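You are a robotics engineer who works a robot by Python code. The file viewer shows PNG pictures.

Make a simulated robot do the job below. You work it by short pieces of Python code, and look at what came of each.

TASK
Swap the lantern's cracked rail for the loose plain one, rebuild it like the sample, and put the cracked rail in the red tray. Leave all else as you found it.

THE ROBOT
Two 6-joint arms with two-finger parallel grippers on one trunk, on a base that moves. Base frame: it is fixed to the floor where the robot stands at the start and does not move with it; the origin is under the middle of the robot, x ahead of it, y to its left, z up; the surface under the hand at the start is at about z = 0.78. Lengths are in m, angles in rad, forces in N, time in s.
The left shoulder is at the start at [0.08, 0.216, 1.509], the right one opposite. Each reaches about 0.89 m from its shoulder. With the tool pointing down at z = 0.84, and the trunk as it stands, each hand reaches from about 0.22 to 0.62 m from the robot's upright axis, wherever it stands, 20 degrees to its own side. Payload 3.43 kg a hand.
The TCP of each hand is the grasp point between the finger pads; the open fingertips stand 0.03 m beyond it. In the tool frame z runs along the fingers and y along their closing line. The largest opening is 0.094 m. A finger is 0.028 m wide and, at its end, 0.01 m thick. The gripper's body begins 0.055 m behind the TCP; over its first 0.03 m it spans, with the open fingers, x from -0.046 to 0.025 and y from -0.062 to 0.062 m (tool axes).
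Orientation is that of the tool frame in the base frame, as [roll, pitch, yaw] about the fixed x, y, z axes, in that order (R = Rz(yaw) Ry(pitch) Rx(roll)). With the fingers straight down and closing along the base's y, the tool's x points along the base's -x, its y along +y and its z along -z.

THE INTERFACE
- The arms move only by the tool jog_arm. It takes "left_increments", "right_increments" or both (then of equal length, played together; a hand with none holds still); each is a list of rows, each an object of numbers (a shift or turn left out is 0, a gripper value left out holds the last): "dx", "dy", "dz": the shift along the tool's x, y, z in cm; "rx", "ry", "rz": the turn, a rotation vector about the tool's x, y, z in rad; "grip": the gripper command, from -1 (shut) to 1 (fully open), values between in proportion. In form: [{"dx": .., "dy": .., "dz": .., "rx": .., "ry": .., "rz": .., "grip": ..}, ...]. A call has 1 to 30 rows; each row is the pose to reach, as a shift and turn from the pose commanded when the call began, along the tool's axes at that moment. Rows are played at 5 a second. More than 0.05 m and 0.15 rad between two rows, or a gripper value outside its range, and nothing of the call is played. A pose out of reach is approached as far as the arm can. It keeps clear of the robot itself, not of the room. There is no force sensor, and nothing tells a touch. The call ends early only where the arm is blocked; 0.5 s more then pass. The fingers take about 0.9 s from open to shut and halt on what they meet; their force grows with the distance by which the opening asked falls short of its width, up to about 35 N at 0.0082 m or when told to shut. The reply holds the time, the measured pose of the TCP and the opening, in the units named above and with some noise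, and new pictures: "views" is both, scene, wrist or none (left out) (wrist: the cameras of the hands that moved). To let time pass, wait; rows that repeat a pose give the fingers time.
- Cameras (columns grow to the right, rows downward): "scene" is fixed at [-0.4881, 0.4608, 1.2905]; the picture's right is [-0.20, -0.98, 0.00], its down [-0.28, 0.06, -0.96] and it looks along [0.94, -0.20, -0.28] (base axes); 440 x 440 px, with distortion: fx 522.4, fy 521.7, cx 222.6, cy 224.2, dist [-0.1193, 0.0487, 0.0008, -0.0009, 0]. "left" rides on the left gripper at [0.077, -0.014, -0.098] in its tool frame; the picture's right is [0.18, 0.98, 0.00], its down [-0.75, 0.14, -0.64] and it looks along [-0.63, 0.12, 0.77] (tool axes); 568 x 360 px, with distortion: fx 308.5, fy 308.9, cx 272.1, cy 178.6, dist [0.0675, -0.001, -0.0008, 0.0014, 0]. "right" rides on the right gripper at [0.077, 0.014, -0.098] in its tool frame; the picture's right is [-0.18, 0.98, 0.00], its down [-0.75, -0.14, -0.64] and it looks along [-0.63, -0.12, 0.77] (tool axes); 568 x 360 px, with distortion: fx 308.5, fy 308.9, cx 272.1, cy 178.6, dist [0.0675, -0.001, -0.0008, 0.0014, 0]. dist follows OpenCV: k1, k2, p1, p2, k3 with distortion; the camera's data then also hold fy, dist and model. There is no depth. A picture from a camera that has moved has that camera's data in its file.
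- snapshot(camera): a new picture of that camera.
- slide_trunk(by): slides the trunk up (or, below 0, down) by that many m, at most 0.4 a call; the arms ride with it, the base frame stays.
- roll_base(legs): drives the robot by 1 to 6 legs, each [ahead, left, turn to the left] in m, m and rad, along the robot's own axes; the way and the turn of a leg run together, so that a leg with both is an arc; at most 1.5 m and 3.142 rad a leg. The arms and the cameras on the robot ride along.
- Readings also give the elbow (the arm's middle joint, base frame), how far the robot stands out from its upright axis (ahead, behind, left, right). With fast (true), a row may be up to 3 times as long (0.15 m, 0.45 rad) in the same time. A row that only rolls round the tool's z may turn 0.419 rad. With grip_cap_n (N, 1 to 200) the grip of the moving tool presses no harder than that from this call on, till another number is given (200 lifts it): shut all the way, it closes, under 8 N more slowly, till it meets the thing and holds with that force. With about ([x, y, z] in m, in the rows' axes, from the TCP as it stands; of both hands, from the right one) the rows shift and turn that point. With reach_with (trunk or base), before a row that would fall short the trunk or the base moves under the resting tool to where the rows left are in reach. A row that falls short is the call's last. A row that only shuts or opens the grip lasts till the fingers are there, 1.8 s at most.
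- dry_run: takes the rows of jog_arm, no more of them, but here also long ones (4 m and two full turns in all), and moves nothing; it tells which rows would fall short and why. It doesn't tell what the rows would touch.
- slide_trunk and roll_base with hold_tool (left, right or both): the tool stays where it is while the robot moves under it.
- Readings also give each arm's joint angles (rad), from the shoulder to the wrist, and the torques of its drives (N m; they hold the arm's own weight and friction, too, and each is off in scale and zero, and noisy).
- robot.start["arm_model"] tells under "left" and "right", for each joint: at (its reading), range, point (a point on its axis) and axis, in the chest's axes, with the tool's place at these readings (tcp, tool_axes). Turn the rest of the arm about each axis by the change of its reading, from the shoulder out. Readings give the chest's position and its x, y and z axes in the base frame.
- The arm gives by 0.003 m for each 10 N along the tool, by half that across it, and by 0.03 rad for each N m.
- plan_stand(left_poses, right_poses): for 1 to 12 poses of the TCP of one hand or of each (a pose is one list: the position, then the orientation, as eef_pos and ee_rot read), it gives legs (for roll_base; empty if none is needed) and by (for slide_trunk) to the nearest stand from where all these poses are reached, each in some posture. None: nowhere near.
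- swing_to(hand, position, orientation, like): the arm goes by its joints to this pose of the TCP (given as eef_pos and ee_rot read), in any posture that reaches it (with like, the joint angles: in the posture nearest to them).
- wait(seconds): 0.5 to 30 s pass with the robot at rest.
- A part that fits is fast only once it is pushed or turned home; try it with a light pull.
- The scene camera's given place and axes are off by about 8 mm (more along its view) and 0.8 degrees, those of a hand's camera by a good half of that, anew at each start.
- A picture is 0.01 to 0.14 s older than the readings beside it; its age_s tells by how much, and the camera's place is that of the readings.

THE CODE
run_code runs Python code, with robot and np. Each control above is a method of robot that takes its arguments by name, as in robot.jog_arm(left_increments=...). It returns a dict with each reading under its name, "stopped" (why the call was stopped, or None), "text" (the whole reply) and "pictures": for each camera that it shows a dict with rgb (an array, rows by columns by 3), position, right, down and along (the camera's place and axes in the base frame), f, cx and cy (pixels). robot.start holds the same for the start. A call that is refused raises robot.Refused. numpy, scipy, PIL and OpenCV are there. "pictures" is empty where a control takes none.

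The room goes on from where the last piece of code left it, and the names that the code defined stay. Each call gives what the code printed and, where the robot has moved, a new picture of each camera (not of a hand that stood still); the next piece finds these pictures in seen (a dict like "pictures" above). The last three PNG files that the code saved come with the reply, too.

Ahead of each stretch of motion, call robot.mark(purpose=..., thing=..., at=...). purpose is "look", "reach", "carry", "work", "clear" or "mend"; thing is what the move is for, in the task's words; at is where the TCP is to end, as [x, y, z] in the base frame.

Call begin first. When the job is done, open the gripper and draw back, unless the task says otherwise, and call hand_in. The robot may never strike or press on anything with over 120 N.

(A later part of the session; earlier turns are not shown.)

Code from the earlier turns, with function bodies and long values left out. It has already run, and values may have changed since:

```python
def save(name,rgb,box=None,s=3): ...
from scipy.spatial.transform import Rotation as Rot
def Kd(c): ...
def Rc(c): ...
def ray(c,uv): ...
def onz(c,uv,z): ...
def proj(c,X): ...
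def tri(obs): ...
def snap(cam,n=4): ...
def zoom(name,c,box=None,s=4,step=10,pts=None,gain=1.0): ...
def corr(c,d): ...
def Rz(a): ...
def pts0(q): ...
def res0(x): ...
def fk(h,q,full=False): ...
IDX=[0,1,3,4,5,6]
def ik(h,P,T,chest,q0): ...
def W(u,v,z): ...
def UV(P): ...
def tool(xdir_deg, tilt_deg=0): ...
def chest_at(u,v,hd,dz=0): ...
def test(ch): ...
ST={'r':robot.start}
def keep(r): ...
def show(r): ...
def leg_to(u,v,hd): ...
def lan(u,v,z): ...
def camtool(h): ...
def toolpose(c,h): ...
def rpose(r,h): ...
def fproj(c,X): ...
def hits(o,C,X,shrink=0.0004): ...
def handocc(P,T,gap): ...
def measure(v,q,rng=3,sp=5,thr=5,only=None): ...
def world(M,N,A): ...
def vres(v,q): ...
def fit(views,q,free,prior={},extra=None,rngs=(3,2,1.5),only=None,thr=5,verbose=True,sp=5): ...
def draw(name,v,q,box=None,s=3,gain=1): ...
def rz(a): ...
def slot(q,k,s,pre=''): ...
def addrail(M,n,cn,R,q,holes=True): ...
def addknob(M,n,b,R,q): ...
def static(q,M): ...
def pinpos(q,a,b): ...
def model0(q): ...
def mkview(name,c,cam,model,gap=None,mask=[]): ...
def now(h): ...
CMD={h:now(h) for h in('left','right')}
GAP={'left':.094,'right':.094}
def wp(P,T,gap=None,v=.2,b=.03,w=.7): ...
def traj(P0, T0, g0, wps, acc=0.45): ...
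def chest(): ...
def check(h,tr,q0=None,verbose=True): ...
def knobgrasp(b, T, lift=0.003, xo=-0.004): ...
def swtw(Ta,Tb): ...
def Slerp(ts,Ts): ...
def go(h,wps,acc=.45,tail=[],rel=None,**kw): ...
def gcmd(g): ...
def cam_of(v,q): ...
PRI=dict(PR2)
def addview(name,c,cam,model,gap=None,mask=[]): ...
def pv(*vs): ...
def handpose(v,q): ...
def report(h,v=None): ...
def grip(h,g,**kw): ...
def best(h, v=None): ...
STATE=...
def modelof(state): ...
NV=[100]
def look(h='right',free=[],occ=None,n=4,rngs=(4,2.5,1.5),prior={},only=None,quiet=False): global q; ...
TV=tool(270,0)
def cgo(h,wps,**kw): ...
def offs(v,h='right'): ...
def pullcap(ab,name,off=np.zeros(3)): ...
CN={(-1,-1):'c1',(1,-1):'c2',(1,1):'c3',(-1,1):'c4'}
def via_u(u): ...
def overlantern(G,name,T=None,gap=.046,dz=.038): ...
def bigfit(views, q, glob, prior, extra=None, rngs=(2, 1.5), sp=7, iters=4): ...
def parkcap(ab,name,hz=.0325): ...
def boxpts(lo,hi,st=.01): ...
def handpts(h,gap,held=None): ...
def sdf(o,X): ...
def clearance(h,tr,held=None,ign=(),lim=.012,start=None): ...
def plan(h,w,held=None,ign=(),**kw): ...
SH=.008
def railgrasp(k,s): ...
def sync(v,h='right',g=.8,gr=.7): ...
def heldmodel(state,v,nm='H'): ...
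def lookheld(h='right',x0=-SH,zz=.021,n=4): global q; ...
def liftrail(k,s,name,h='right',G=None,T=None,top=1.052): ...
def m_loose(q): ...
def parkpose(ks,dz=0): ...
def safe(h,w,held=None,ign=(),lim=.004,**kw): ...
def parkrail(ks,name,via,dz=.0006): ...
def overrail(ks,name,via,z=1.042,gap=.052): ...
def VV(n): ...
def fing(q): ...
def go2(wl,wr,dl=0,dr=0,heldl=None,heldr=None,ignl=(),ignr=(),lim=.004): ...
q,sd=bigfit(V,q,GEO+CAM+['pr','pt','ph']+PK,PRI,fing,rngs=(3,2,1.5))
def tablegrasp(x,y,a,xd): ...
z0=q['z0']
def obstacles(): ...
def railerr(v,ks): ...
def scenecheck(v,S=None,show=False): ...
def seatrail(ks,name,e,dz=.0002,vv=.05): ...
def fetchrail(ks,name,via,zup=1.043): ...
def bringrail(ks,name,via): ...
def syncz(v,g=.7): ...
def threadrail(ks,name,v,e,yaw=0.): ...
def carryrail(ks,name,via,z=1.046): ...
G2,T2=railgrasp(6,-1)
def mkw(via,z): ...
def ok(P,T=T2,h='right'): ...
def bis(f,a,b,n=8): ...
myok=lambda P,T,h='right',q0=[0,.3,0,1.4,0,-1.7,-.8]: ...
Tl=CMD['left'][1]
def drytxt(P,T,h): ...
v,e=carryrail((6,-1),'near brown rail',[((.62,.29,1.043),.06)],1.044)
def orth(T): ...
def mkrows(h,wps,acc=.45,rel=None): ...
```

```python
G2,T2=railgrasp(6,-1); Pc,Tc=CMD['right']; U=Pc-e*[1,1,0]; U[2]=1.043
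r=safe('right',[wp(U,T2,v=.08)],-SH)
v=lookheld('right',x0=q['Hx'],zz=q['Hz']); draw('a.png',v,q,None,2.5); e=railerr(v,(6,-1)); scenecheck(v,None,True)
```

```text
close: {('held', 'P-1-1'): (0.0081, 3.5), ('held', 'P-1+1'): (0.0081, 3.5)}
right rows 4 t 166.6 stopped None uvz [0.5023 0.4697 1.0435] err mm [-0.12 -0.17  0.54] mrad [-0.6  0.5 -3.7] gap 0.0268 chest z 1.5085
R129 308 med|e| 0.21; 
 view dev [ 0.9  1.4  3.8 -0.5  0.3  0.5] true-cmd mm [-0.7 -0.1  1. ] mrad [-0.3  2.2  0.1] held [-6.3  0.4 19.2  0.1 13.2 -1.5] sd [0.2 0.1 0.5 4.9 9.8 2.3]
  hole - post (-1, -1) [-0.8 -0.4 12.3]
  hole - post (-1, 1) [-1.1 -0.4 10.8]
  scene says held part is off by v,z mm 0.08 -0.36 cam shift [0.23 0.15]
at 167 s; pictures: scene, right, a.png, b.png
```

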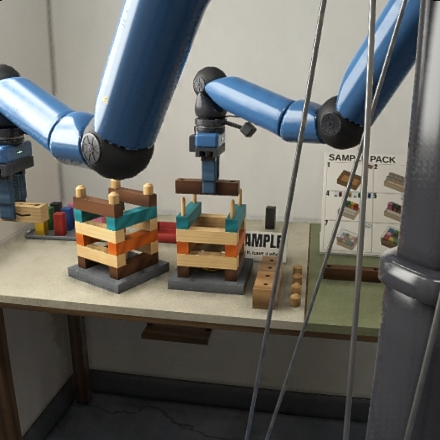

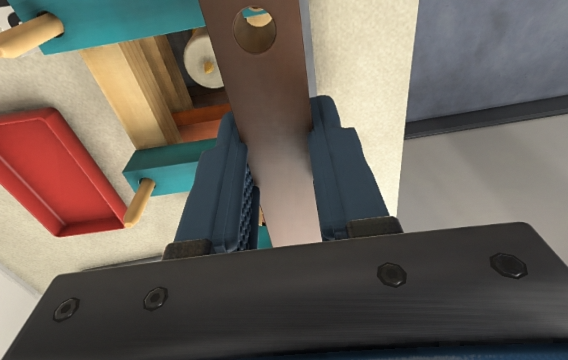

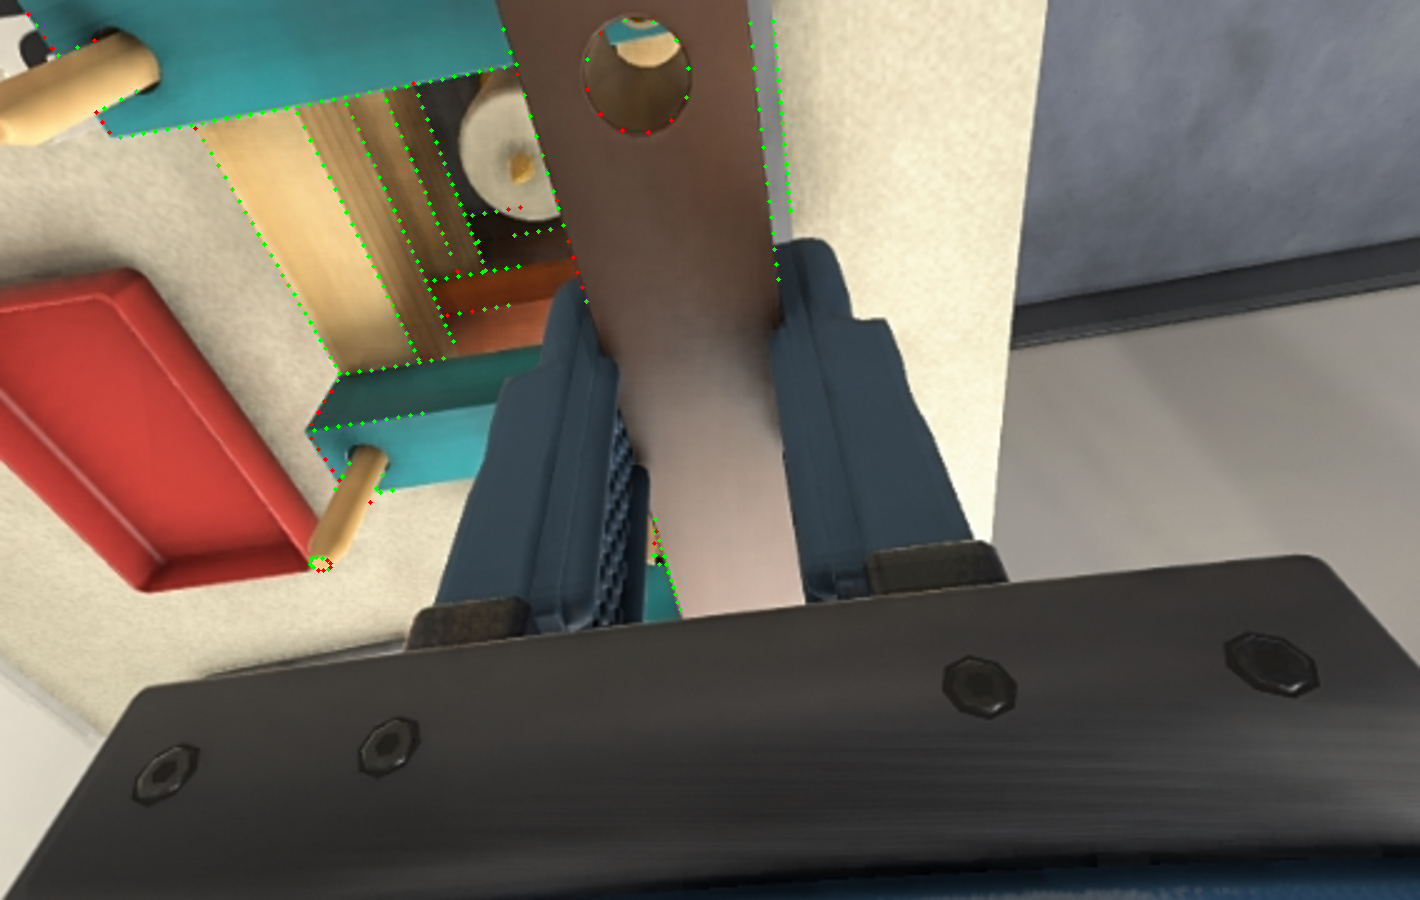

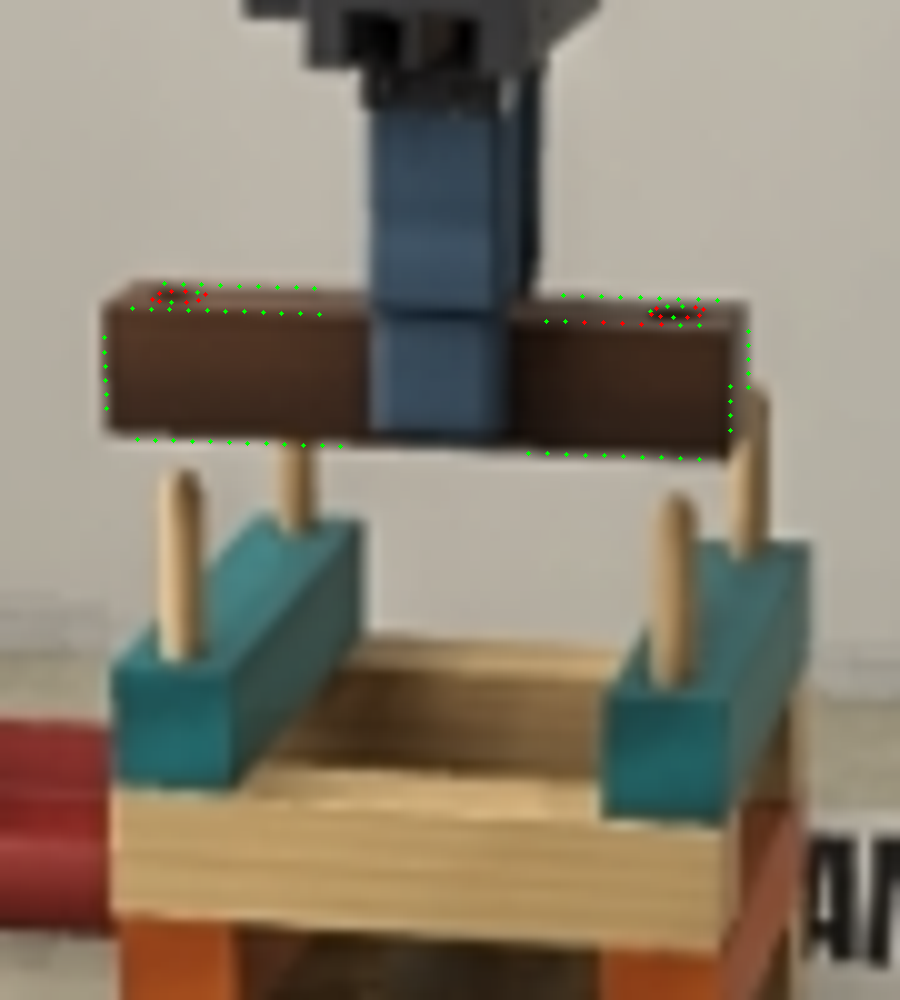

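```python
def toprail(ks,name,v,e,yaw=0.):
    syncz(v)
    Pc,Tc=CMD['right']; Tn=Rot.from_euler('z',yaw).as_matrix()@Tc; P1=Pc-e*[1,1,0]*.85; P0=P1-[0,0,.007]; P1[2]=slot(q,*ks)[0][2]+q['Hz']+.0003; H0=q['Hz']
    r=cgo('right',[wp(P0,Tn,v=.03,b=.003),wp(P1,Tn,v=.035)]); assert not r['stopped']
    v=lookheld('right',x0=q['Hx'],zz=q['Hz']); e=railerr(v,ks); draw('c.png',v,q,(130,0,430,260),3)
    assert np.abs(e[:2]).max()<.002 and abs(q['Hz']-H0)<.0015 and abs(e[2]+.0435)<.002
    U=P1.copy(); U[2]=1.045; robot.mark(purpose='clear',thing=name,at=[float(a) for a in U]); grip('right',.046); STATE['rails'][ks]=('on',None)
toprail((6,-1),'near brown rail',v,e)
v=fetchrail((6,1),'far brown rail',[((.57,.30,1.035),tool(270,0),.04)])
```

```text
right rows 9 t 168.8 stopped None uvz [0.5028 0.4705 0.9904] err mm [-0.39  0.33  1.04] mrad [ 1.1  0.2 -5.7] gap 0.0268 chest z 1.5085
R130 313 med|e| 0.24; 
 view dev [-3.5  2.7  4.4 -0.   0.4 -0.1] true-cmd mm [-0.6  0.7  0.9] mrad [-3.2  1.4 -1.3] held [-6.3  0.3 18.7  0.   3.2  0.6] sd [ 0.2  0.1  0.5  4.9 10.2  2.3]
  hole - post (-1, -1) [  0.1   0.9 -41.4]
  hole - post (-1, 1) [  0.3   0.9 -42.1]
right gap 0.0457 t 169.7 None
 close: {('tips', 'r6-1'): (0.0081, 0.0), ('fing', 'r6-1'): (0.0089, 0.0), ('tips', 'P-1-1'): (0.0114, 4.5)}
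right rows 16 t 173.5 stopped None uvz [0.6126 0.1286 0.8552] err mm [-1.55  2.32 -1.51] mrad [ 2.3  4.  -0.1] gap 0.0482 chest z 1.5085
R131 131 med|e| 0.29; 
 view dev [-1.3  0.9  3.1 -0.8 -0.3  0.4] true-cmd mm [-2.2  1.7 -1.1] mrad [0.7 4.3 2.9] {'bfx': (np.float64(0.6185), np.float64(0.0003)), 'bfy': (np.float64(-0.1109), np.float64(0.0005)), 'bfa': (np.float64(1.1714), np.float64(0.0017))}
at 174 s; pictures: scene, right, c.png, a.png
```

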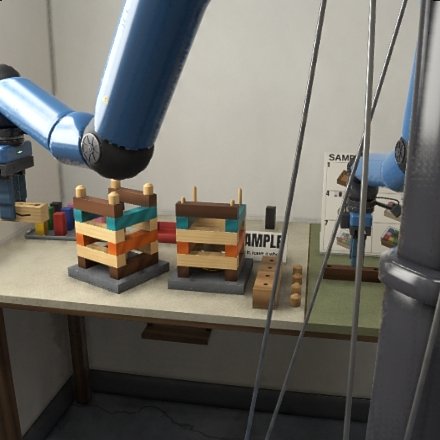

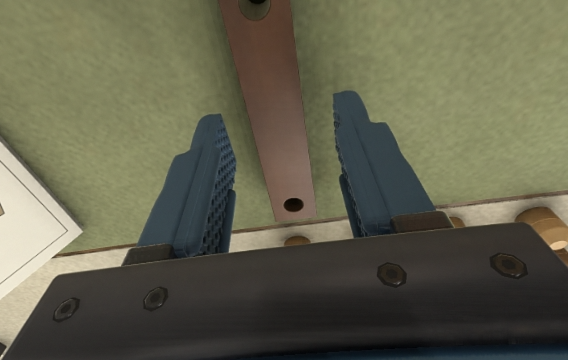

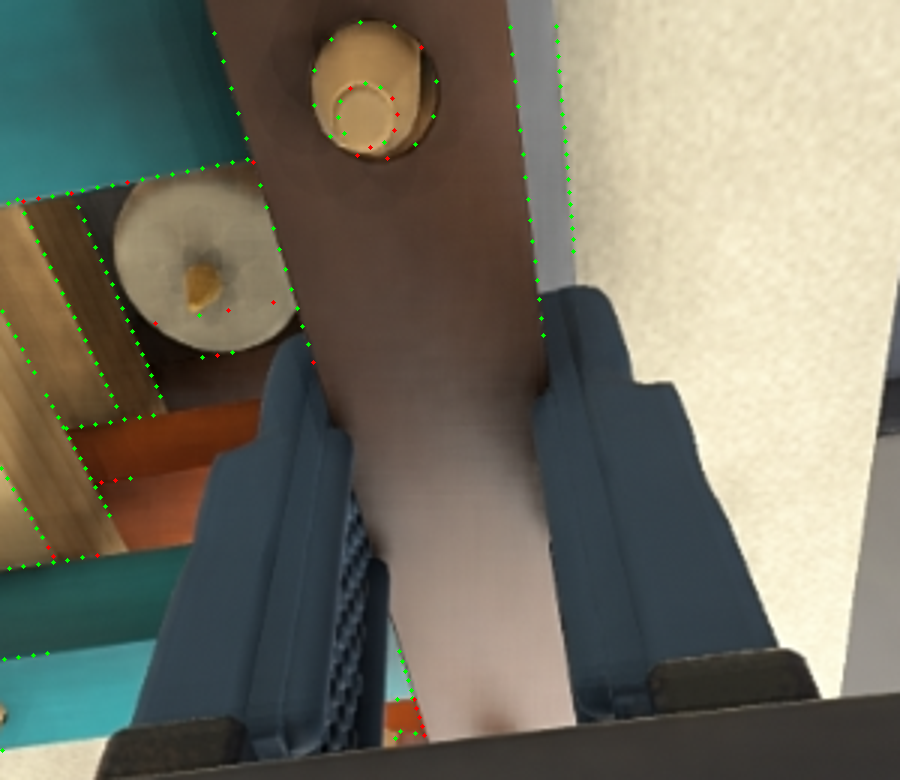

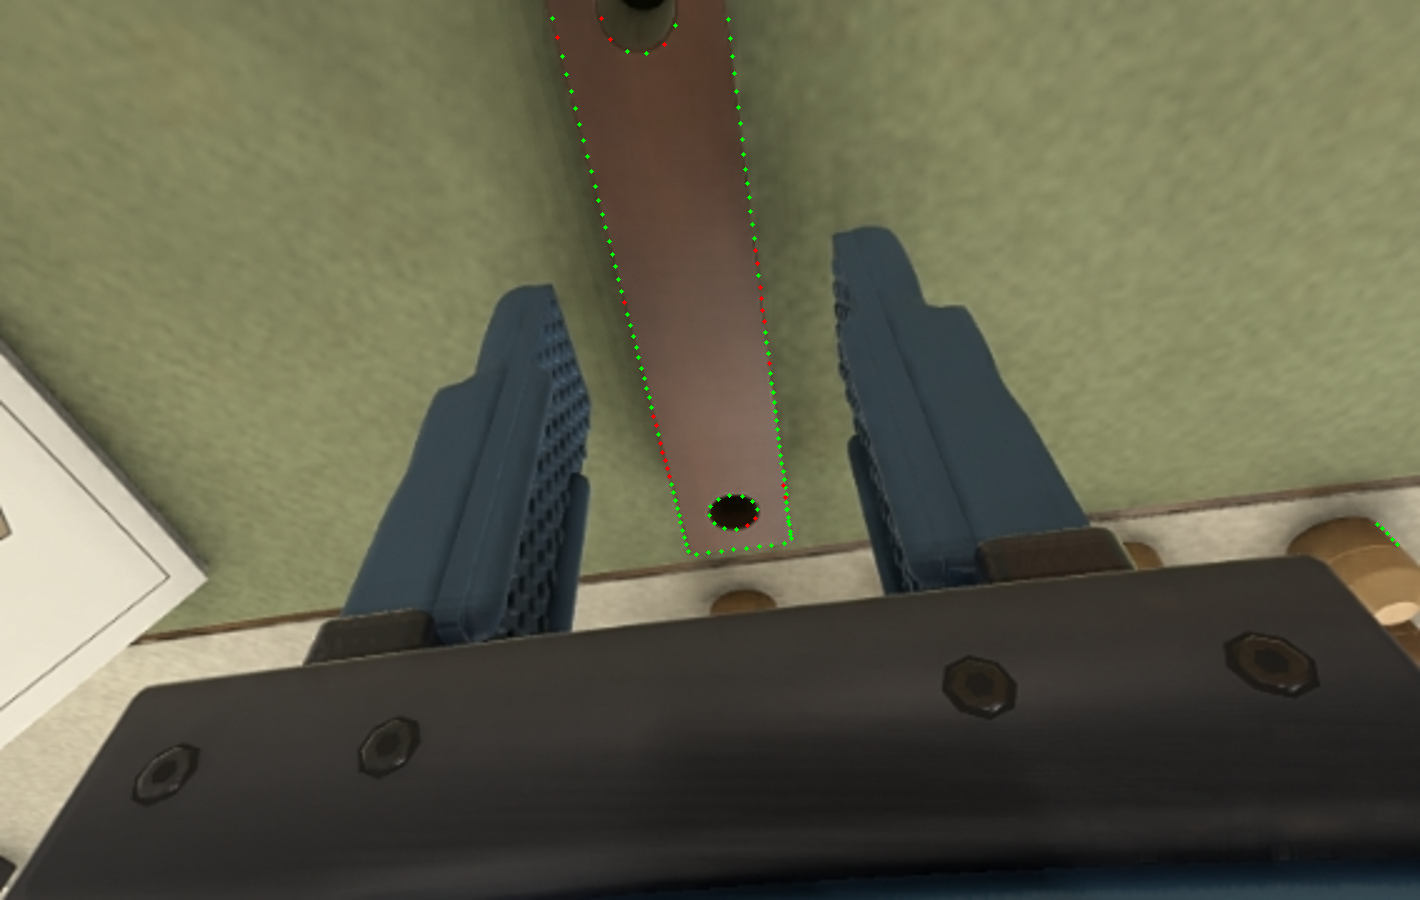

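```python
v,e=bringrail((6,1),'far brown rail',[((.616,.27,1.046),.06)])
```

```text
right rows 4 t 174.7 stopped None uvz [0.6141 0.1272 0.8157] err mm [ 0.5  -0.04 -1.05] mrad [ 1.8 -2.6 -3.1] gap 0.0482 chest z 1.5085
right gap 0.0269 t 175.9 None
 close: {('held', 'P+1-1'): (0.0114, 10.0)}
right rows 15 t 179.4 stopped None uvz [0.6141 0.4649 1.0471] err mm [-2.04 -3.33  0.06] mrad [ 5.   1.5 -1.6] gap 0.0269 chest z 1.5085
R132 437 med|e| 0.17; 
 view dev [-1.2 -3.5  1.2  0.9  0.1  0.7] true-cmd mm [-1.2 -2.9  0.7] mrad [ 5.3 -2.2 -0.3] held [-7.   0.3 19.4 -0.1  2.8 -3.2] sd [ 0.2  0.1  0.5  4.9 10.   2.4]
  hole - post (1, -1) [-1.2 -3.8 14.9]
  hole - post (1, 1) [-1.6 -3.8 15.2]
  scene says held part is off by v,z mm 0.46 -0.68 cam shift [0.14 0.15]
at 179 s; pictures: scene, right, a.png, b.png
```

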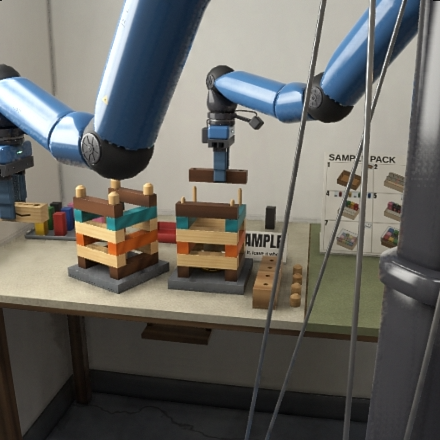

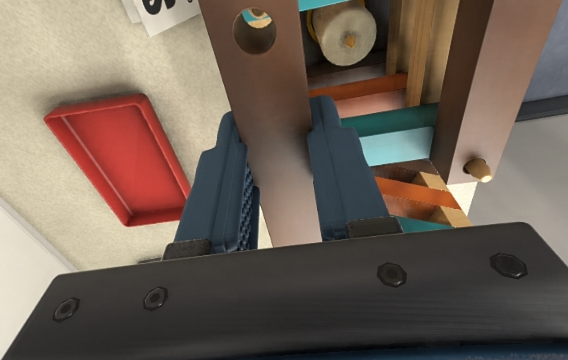

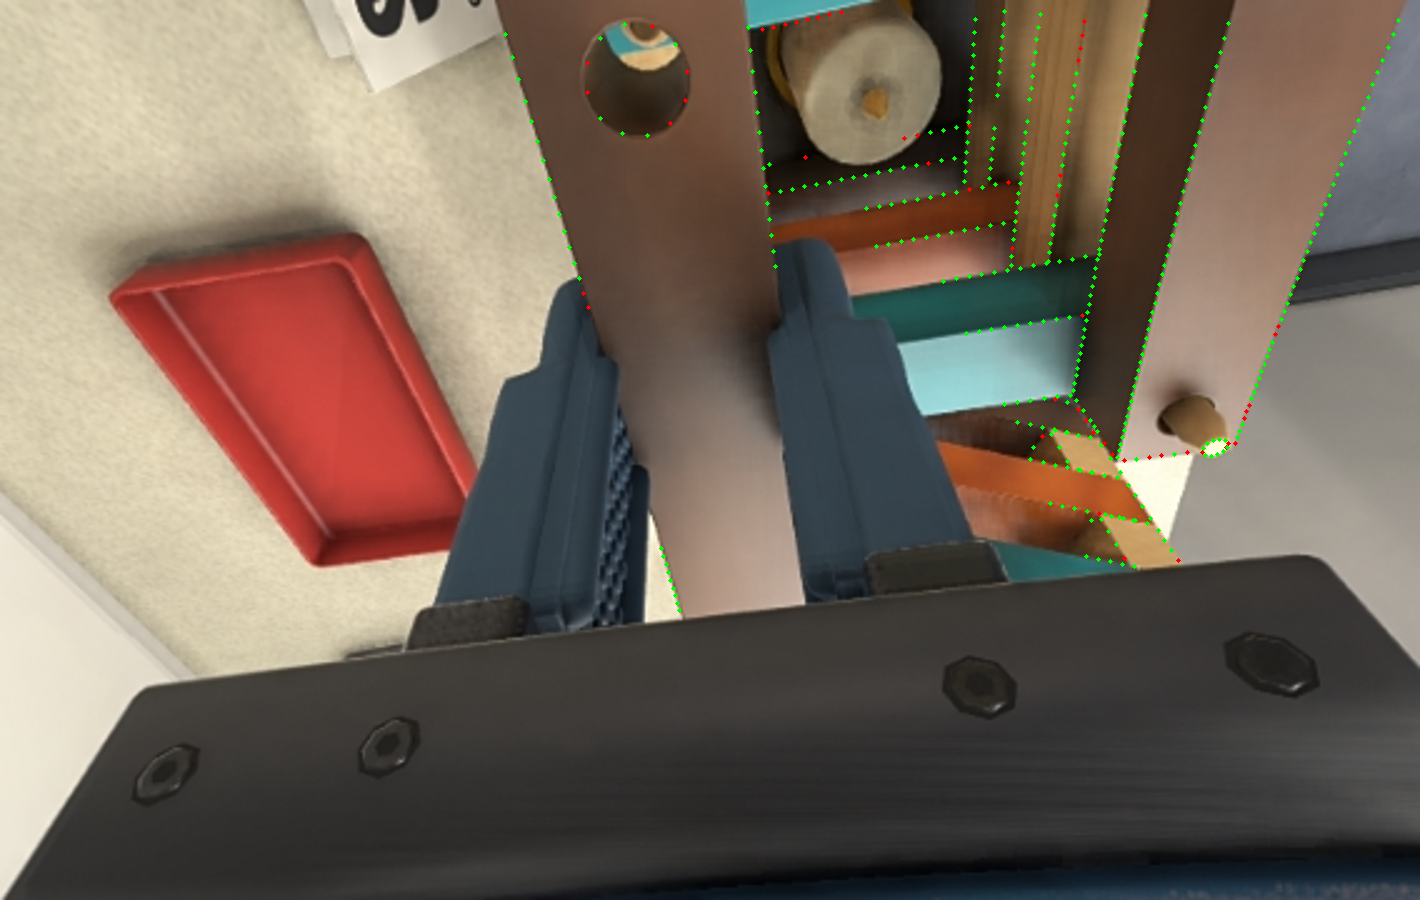

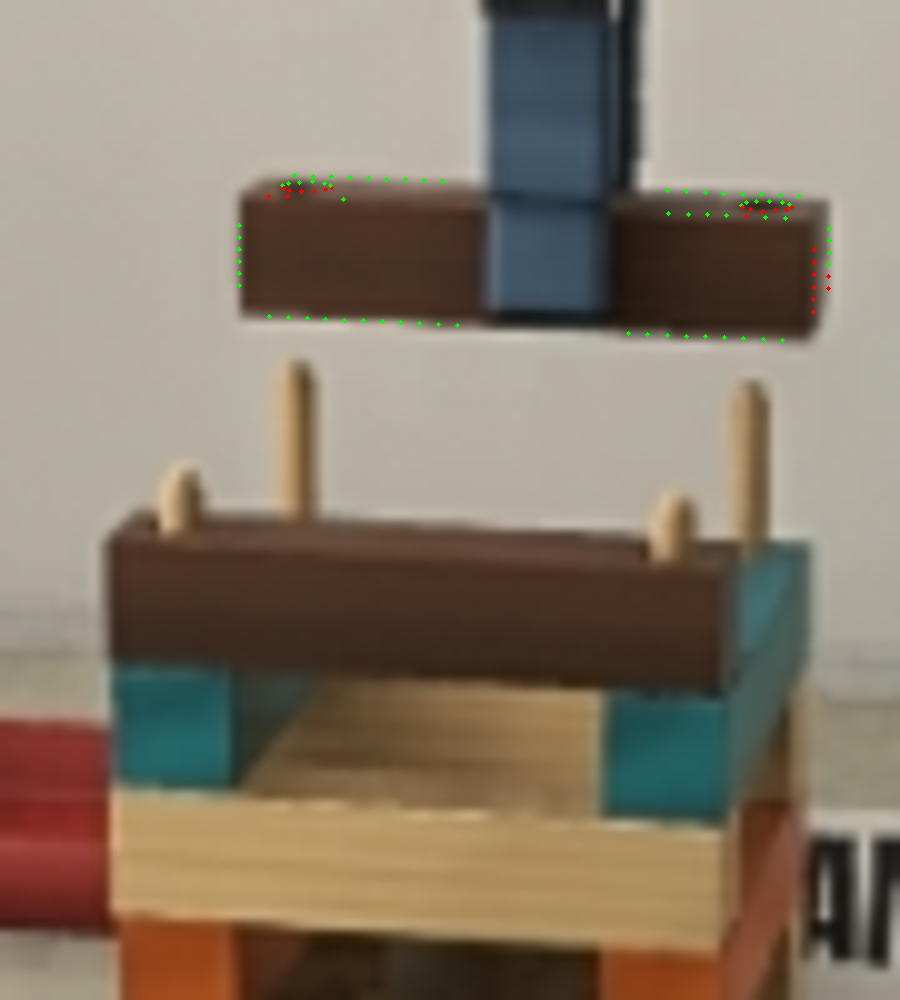

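```python
toprail((6,1),'far brown rail',v,e*1.05)
def addknob(M,n,b,R,q):
    M[n]=('cyl',b+R[:,2]*q['kc']/2,R,(q['kr'],q['kr'],q['kc']/2)); M[n+'t']=('hole',b+R[:,2]*q['kh'],R,(q['kt'],q['kt'],0))
    M[n+'o']=('cocc',b+R[:,2]*(q['kc']+.002),R,(q['kr']*.72,q['kr']*.72,.003))
    if n[0]!='s':
        for i,a in enumerate((0,np.pi/18,np.pi/9)):
            M[n+'f%d'%i]=('hole',b+R[:,2]*q['kf'],R@rz(a),(q['kr'],q['kr'],0)); M[n+'s%d'%i]=('hole',b+R[:,2]*q['kc'],R@rz(a),(q['kr'],q['kr'],0))
q['kf']=0.
vs=[VV(n) for n in('R101','R102','R104','R4','R1')]
q,sd=fit(vs,q,['kc','kh','kr','kt','kf'],only=lambda n:n[0]=='k',rngs=(5,3,1.5)); print({k:(round(q[k],5),round(sd[k],5)) for k in sd})
draw('a.png',vs[0],q,(230,50,330,150),8); draw('b.png',vs[4],q,(90,20,310,170),5)
```

```text
right rows 9 t 181.6 stopped None uvz [0.618  0.4682 0.9904] err mm [ 0.58 -3.36  0.84] mrad [ 3.8 -0.5  0. ] gap 0.0269 chest z 1.5085
R133 406 med|e| 0.21; 
 view dev [-1.6 -3.2  2.1 -0.2  2.3 -0.1] true-cmd mm [-0.5 -1.3  0.8] mrad [ 3.6 -4.1  2.1] held [-6.9  0.3 19.4  0.2  1.6 -3. ] sd [0.2 0.1 0.5 4.9 9.8 2.3]
  hole - post (1, -1) [  0.9   1.1 -42.5]
  hole - post (1, 1) [  0.3   1.1 -42.3]
right gap 0.0462 t 182.3 None
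R101 138 med|e| 0.28; R102 158 med|e| 0.29; R104 73 med|e| 0.47; R4 151 med|e| 0.27; R1 229 med|e| 0.19; 
{'kc': (np.float64(0.02106), np.float64(4e-05)), 'kh': (np.float64(0.02714), np.float64(6e-05)), 'kr': (np.float64(0.01192), np.float64(1e-05)), 'kt': (np.float64(0.005), np.float64(3e-05)), 'kf': (np.float64(0.00121), np.float64(6e-05))}
at 182 s; pictures: scene, right, c.png, a.png, b.png
```

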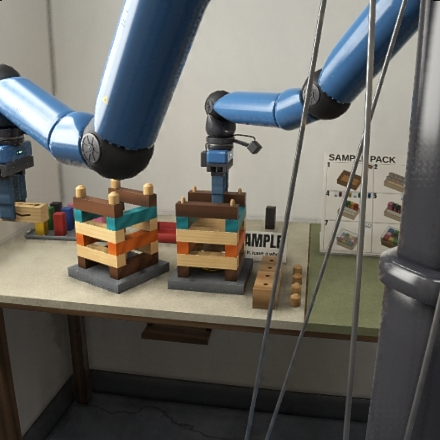

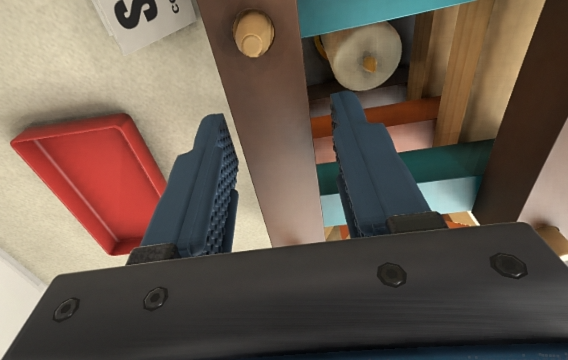

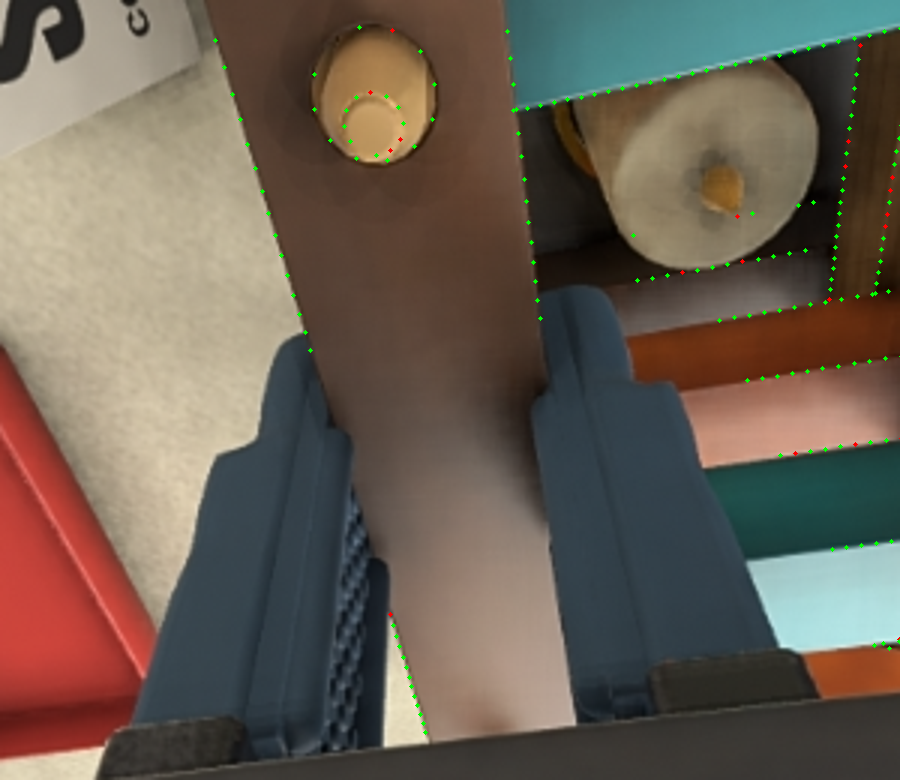

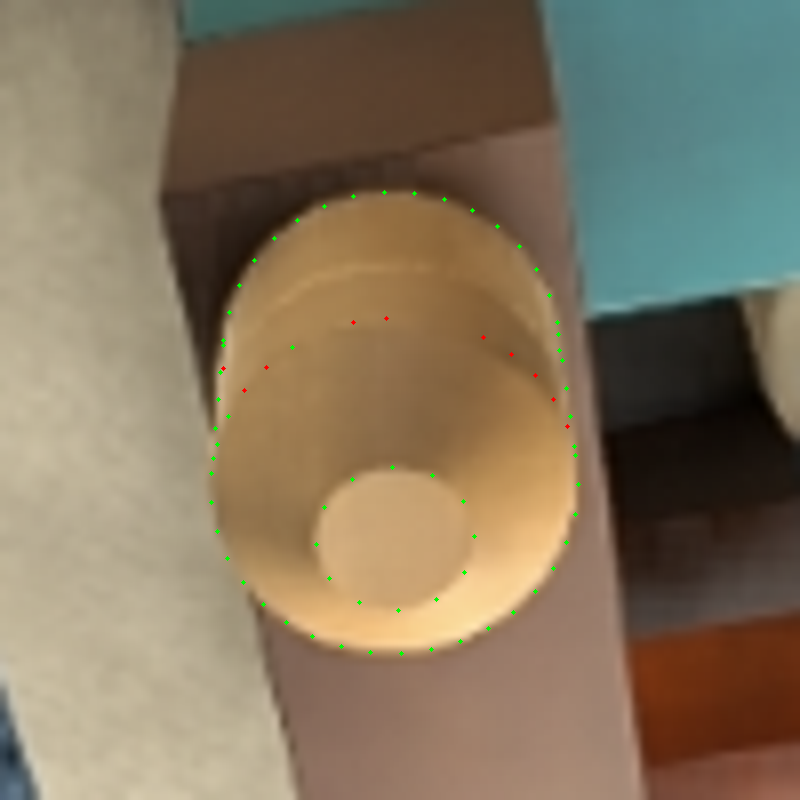

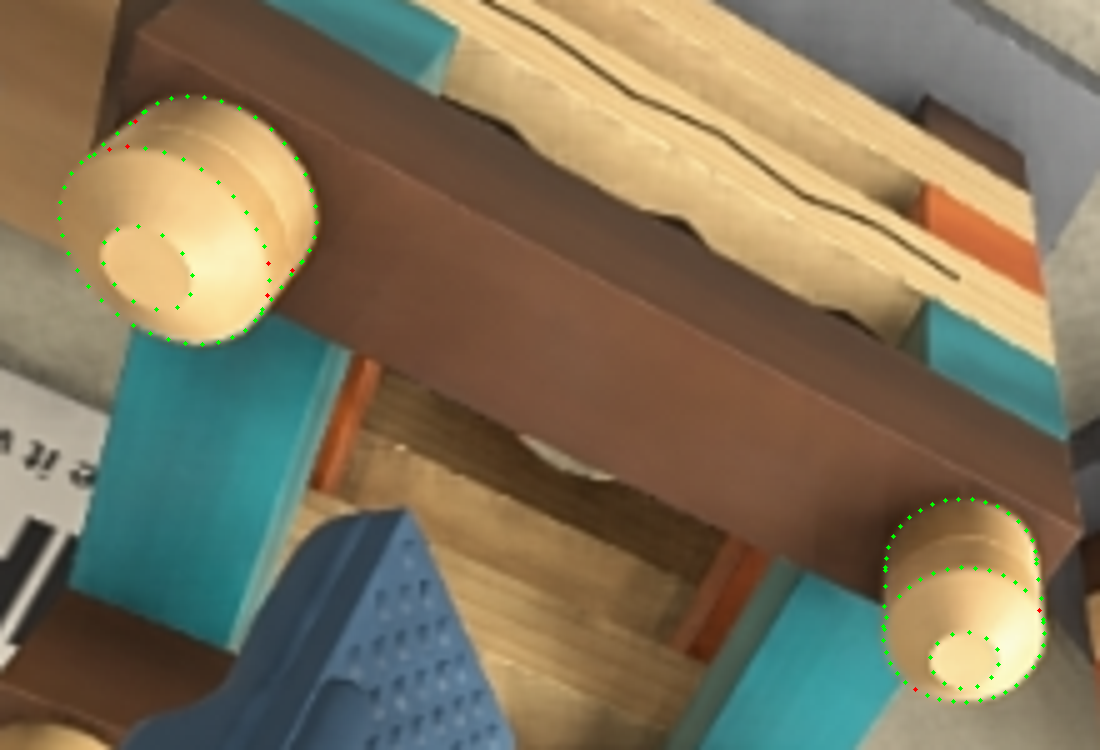

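```python
_mo=modelof
def modelof(state):
    base=_mo(state)
    def m(q):
        M=base(q)
        for n in M:
            if n[0]=='c' and n[1].isdigit(): k,cn,R,hf=M[n]; M[n]=(k,cn-[0,0,q['kf']],R,hf)
        return M
    return m
CMD['right']=(CMD['right'][0]+W(-.0003,-.0012,.0005),CMD['right'][1])
def fetchcap(ab,name):
    n=CN[ab]; G=np.array([q[n+'x'],q[n+'y'],z0+.0335]); Pc,Tc=CMD['right']; U=Pc.copy(); U[2]=1.052; u,vv,z=UV(Pc)
    robot.mark(purpose='reach',thing=name,at=[float(a) for a in G])
    w=[wp(U,TV,b=.012,v=.12)]+([wp(W(max(u,.53),.40,1.052),TV,b=.03)] if vv>.5 and u<.56 else [])+[wp(W(max(u-.02,.56),.31,1.035 if u>.56 else 1.02),TV,b=.05),wp(G+[0,0,.07],TV,.044,b=.04),wp(G+[0,0,.035],TV,.044,v=.1)]
    safe('right',w,lim=.003)
    ks=[c+k for c in CN.values() for k in 'xy' if STATE['caps'][[a for a in CN if CN[a]==c][0]][0]=='table']
    v=look('right',ks,prior={k:(q[k],.0015) for k in ks},rngs=(5,3,1.5)); draw('a.png',v,q,None,2.5); sync(v,g=.7,gr=.3); return v
TV=tool(270,0)
v=fetchcap((1,1),'cap of the far left post')
```

```text
close: {('tips', 'r6+1'): (0.0082, 0.0), ('fing', 'r6+1'): (0.0093, 0.0)}
right rows 15 t 185.9 stopped None uvz [0.5005 0.2697 0.8486] err mm [ 0.95  1.71 -0.56] mrad [ 2.8  0.6 -2.9] gap 0.0448 chest z 1.5085
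R134 384 med|e| 0.18; 
 view dev [-3.   0.4  2.5 -1.1 -0.2 -0.7] true-cmd mm [-0.   1.1 -1.3] mrad [-0.1 -0.2 -0.4] {'c1x': (np.float64(0.6761), np.float64(0.0001)), 'c1y': (np.float64(0.0103), np.float64(0.0001)), 'c2x': (np.float64(0.6192), np.float64(0.0001)), 'c2y': (np.float64(0.0317), np.float64(0.0001)), 'c3x': (np.float64(0.564), np.float64(0.0001)), 'c3y': (np.float64(0.0546), np.float64(0.0001)), 'c4x': (np.float64(0.5086), np.float64(0.0001)), 'c4y': (np.float64(0.0768), np.float64(0.0001))}
at 186 s; pictures: scene, right, a.png
```

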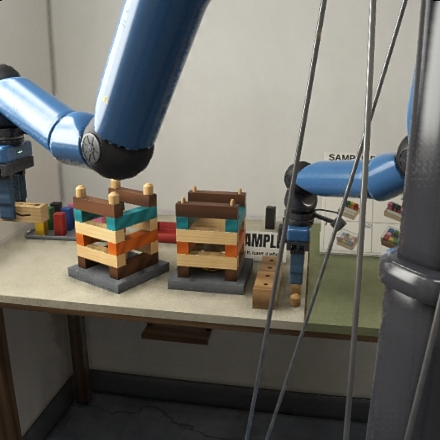

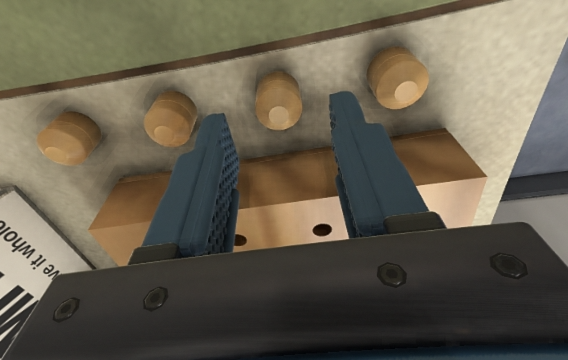

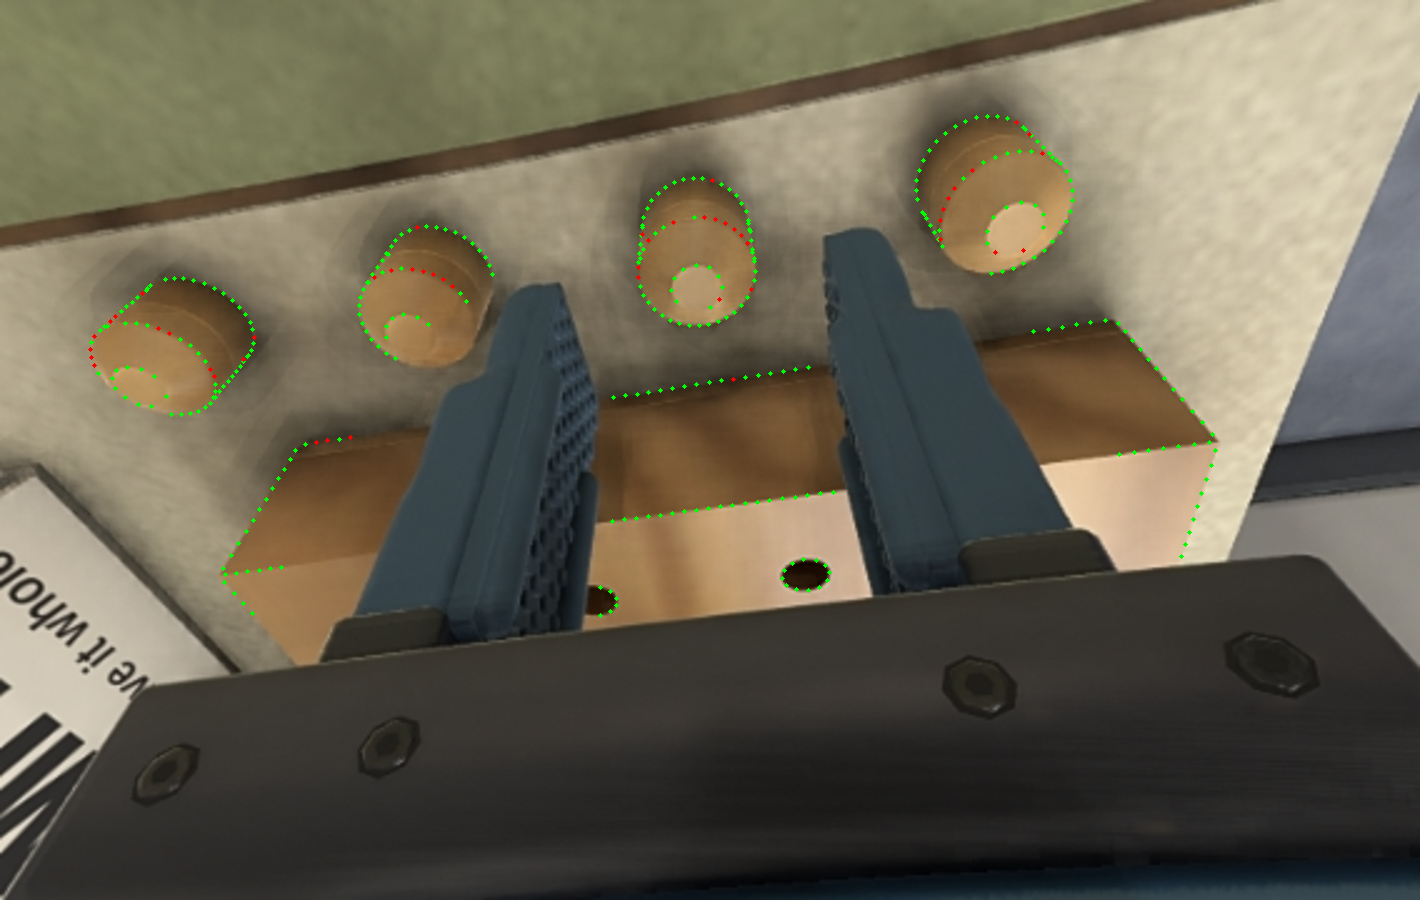

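```python
def capmodel(state,v):
    base=modelof(state)
    def m(q):
        M=base(q); P,T=handpose(v,q); addknob(M,'held',P+T@np.array([q['Hx'],q['Hy'],q['Hz']]),T@np.diag([1,-1,-1.]),q); return M
    return m
def lookcap(ab,first=False,post=False,name='a.png',n=5):
    global q
    NV[0]+=1; c=snap('right',n); v=addview('R'+str(NV[0]),c,'right',None,ST['r']['right_finger_gap']); v['model']=capmodel(STATE,v)
    if first: q.update(Hx=0,Hy=.0003,Hz=.0347)
    fr=['Hx','Hy','Hz']; pr={k:(q[k],.002) for k in fr}; k='k%+d%+d'%ab
    if post:
        q[k+'du']=0.; q[k+'dv']=0.; fr+=[k+'du',k+'dv']; pr.update({k+'du':(0,.0005),k+'dv':(0,.0005)})
    q,sd=fit([v],q,pv(v)+fr,{**PRI,**pr},rngs=(6,4,2.5,1.5))
    P,T=handpose(v,q); b=P+T@np.array([q['Hx'],q['Hy'],q['Hz']]); f=pinpos(q,*ab)+W(q.get(k+'du',0),q.get(k+'dv',0),0); e=b-f
    print(' true-cmd',np.round(UV(offs(v))*1000,1),'tilt',np.round(UV(Rot.from_matrix(T@TV.T).as_rotvec())*1000,1),{a:round(q[a]*1000,2) for a in fr},' CAP - SEAT mm',np.round(UV(e)*1000,2))
    draw(name,v,q,(170,20,400,200),4); return v,e
def bringcap(ab,name):
    n=CN[ab]; G=np.array([q[n+'x'],q[n+'y'],z0+.0335])
    cgo('right',[wp(G,TV,v=.07)]); r=grip('right',0,grip_cap_n=200); assert .02<r['right_finger_gap']<.026; STATE['caps'][ab]=('hand',None)
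    F=pinpos(q,*ab); u,vv,_=UV(F); U=F.copy(); U[2]=1.055
    robot.mark(purpose='carry',thing=name,at=[float(a) for a in F+[0,0,.0347]])
    w=[wp(G+[0,0,.06],TV,b=.04),wp(W(max(u-.02,.56),.31,1.04 if u>.56 else 1.025),TV,b=.05)]+([wp(W(max(u,.53),.40,1.055),TV,b=.03)] if vv>.5 else [])+[wp(U,TV)]
    safe('right',w,lim=.003); v,e=lookcap(ab,True,True); return v,e
v,e=bringcap((1,1),'cap of the far left post')
```

```text
right rows 4 t 187.0 stopped None uvz [0.4998 0.2651 0.8143] err mm [ 0.09 -1.99  0.11] mrad [ 3.4 -0.8 -1.1] gap 0.0448 chest z 1.5085
right gap 0.023 t 188.2 None
 close: {}
right rows 15 t 191.7 stopped None uvz [0.6162 0.532  1.0548] err mm [ 0.06 -1.16 -0.17] mrad [ 2.9 -0.4 -2.5] gap 0.023 chest z 1.5085
R135 645 med|e| 0.19; 
 true-cmd [-0.7 -0.9  0.9] tilt [ 3.8 -2.5 -3.5] {'Hx': np.float64(-0.77), 'Hy': np.float64(0.05), 'Hz': np.float64(34.46), 'k+1+1du': np.float64(-0.68), 'k+1+1dv': np.float64(-0.23)}  CAP - SEAT mm [ 0.06  0.22 36.57]
at 192 s; pictures: scene, right, a.png
```

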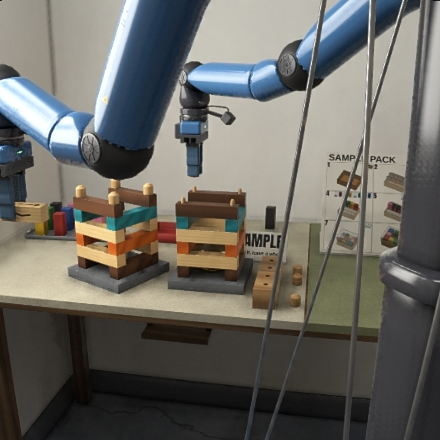

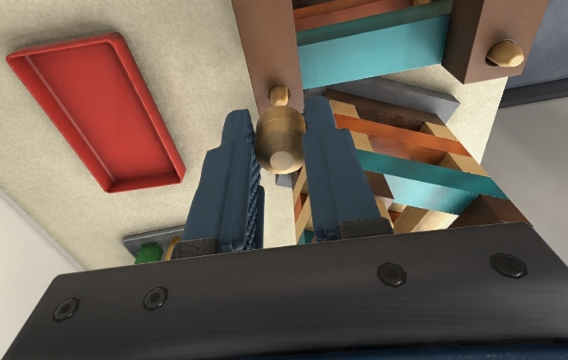

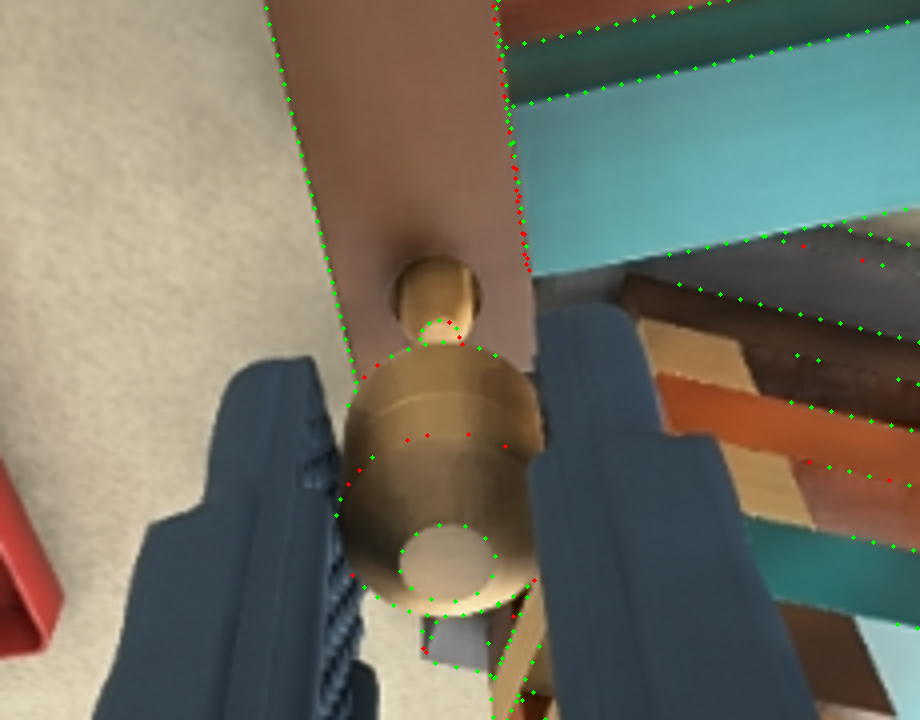

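```python
def jac(h,qq):
    P0,T0=fk(h,qq); J=[]
    for i in IDX:
        q1=np.array(qq,float); q1[i]+=1e-4; J.append((fk(h,q1)[0]-P0)/1e-4)
    return np.array(J).T
def tq(r=None): r=r or ST['r']; return np.array(r['right_joint torques'])[IDX]
ab=(1,1); t_free=tq(); Pc,Tc=CMD['right']; SEAT=Pc-e; print('J z',jac('right',ST['r']['right_joint angles'])[2])
robot.mark(purpose='work',thing='cap of the far left post',at=[float(a) for a in SEAT])
r=cgo('right',[wp(SEAT+[0,0,.02],Tc,v=.04,b=0),wp(SEAT-[0,0,.003],Tc,v=.02)]); print(t_free,tq())
v,e=lookcap(ab)
```

```text
J z [-0.      0.611   0.3194  0.0004  0.0009  0.    ]
right rows 9 t 193.9 stopped None uvz [0.6163 0.5327 1.019 ] err mm [ 0.18 -0.31  3.52] mrad [ 2.6 -3.7  0.2] gap 0.023 chest z 1.5076
[ 1.97 21.46  8.75 -0.06  0.07 -0.35] [ 3.17 20.54  7.59 -0.2   0.71 -0.25]
R136 580 med|e| 0.17; 
 true-cmd [ 0.1 -0.8  4. ] tilt [ 4.7 -6.2 -2.6] {'Hx': np.float64(-0.58), 'Hy': np.float64(0.11), 'Hz': np.float64(34.21)}  CAP - SEAT mm [ 0.81 -0.08  0.32]
at 194 s; pictures: scene, right, a.png
```

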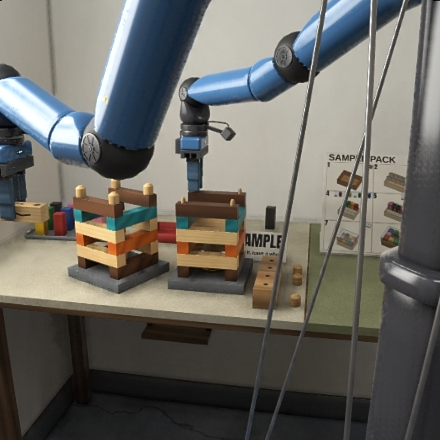

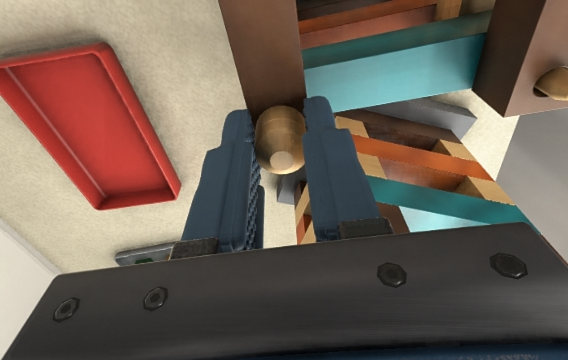

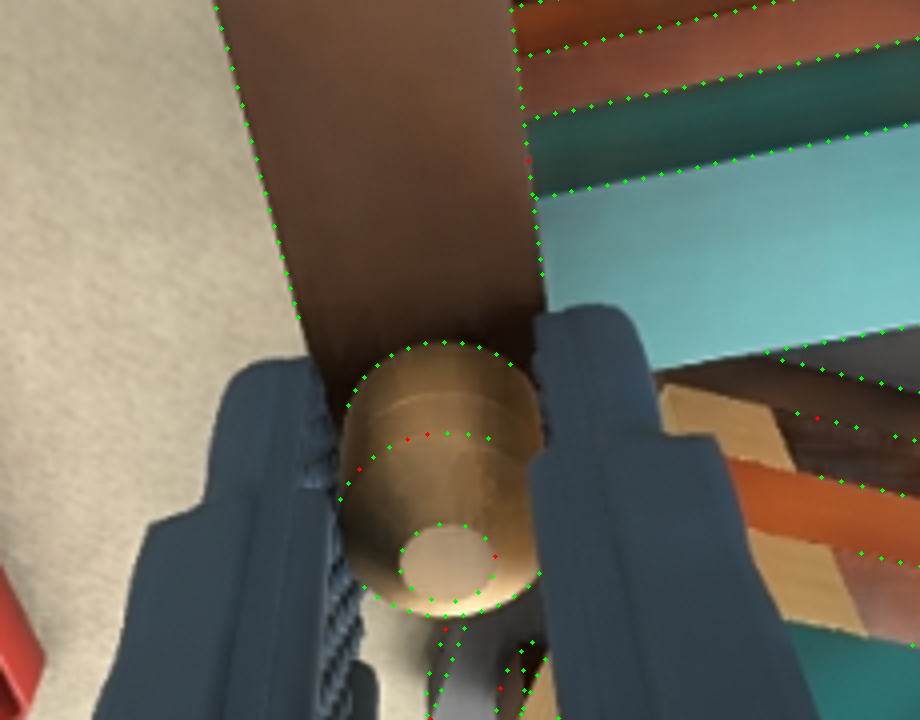

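```python
r=cgo('right',[wp(SEAT-[0,0,.0075],Tc,v=.015)],tail=[0]); print(t_free,tq())
v,e=lookcap(ab)
```

```text
right rows 3 t 194.6 stopped None uvz [0.6175 0.5327 1.0186] err mm [ 1.34 -0.3   7.63] mrad [ 5.5 -2.8 -0.5] gap 0.023 chest z 1.5091
[ 1.97 21.46  8.75 -0.06  0.07 -0.35] [ 2.36 16.68  6.38 -0.15  0.72 -0.24]
R137 593 med|e| 0.16; 
 true-cmd [ 0.1 -0.8  8.5] tilt [ 6.2 -5.8 -1.2] {'Hx': np.float64(-0.51), 'Hy': np.float64(0.08), 'Hz': np.float64(34.08)}  CAP - SEAT mm [ 0.83 -0.1   0.44]
at 195 s; pictures: scene, a.png
```

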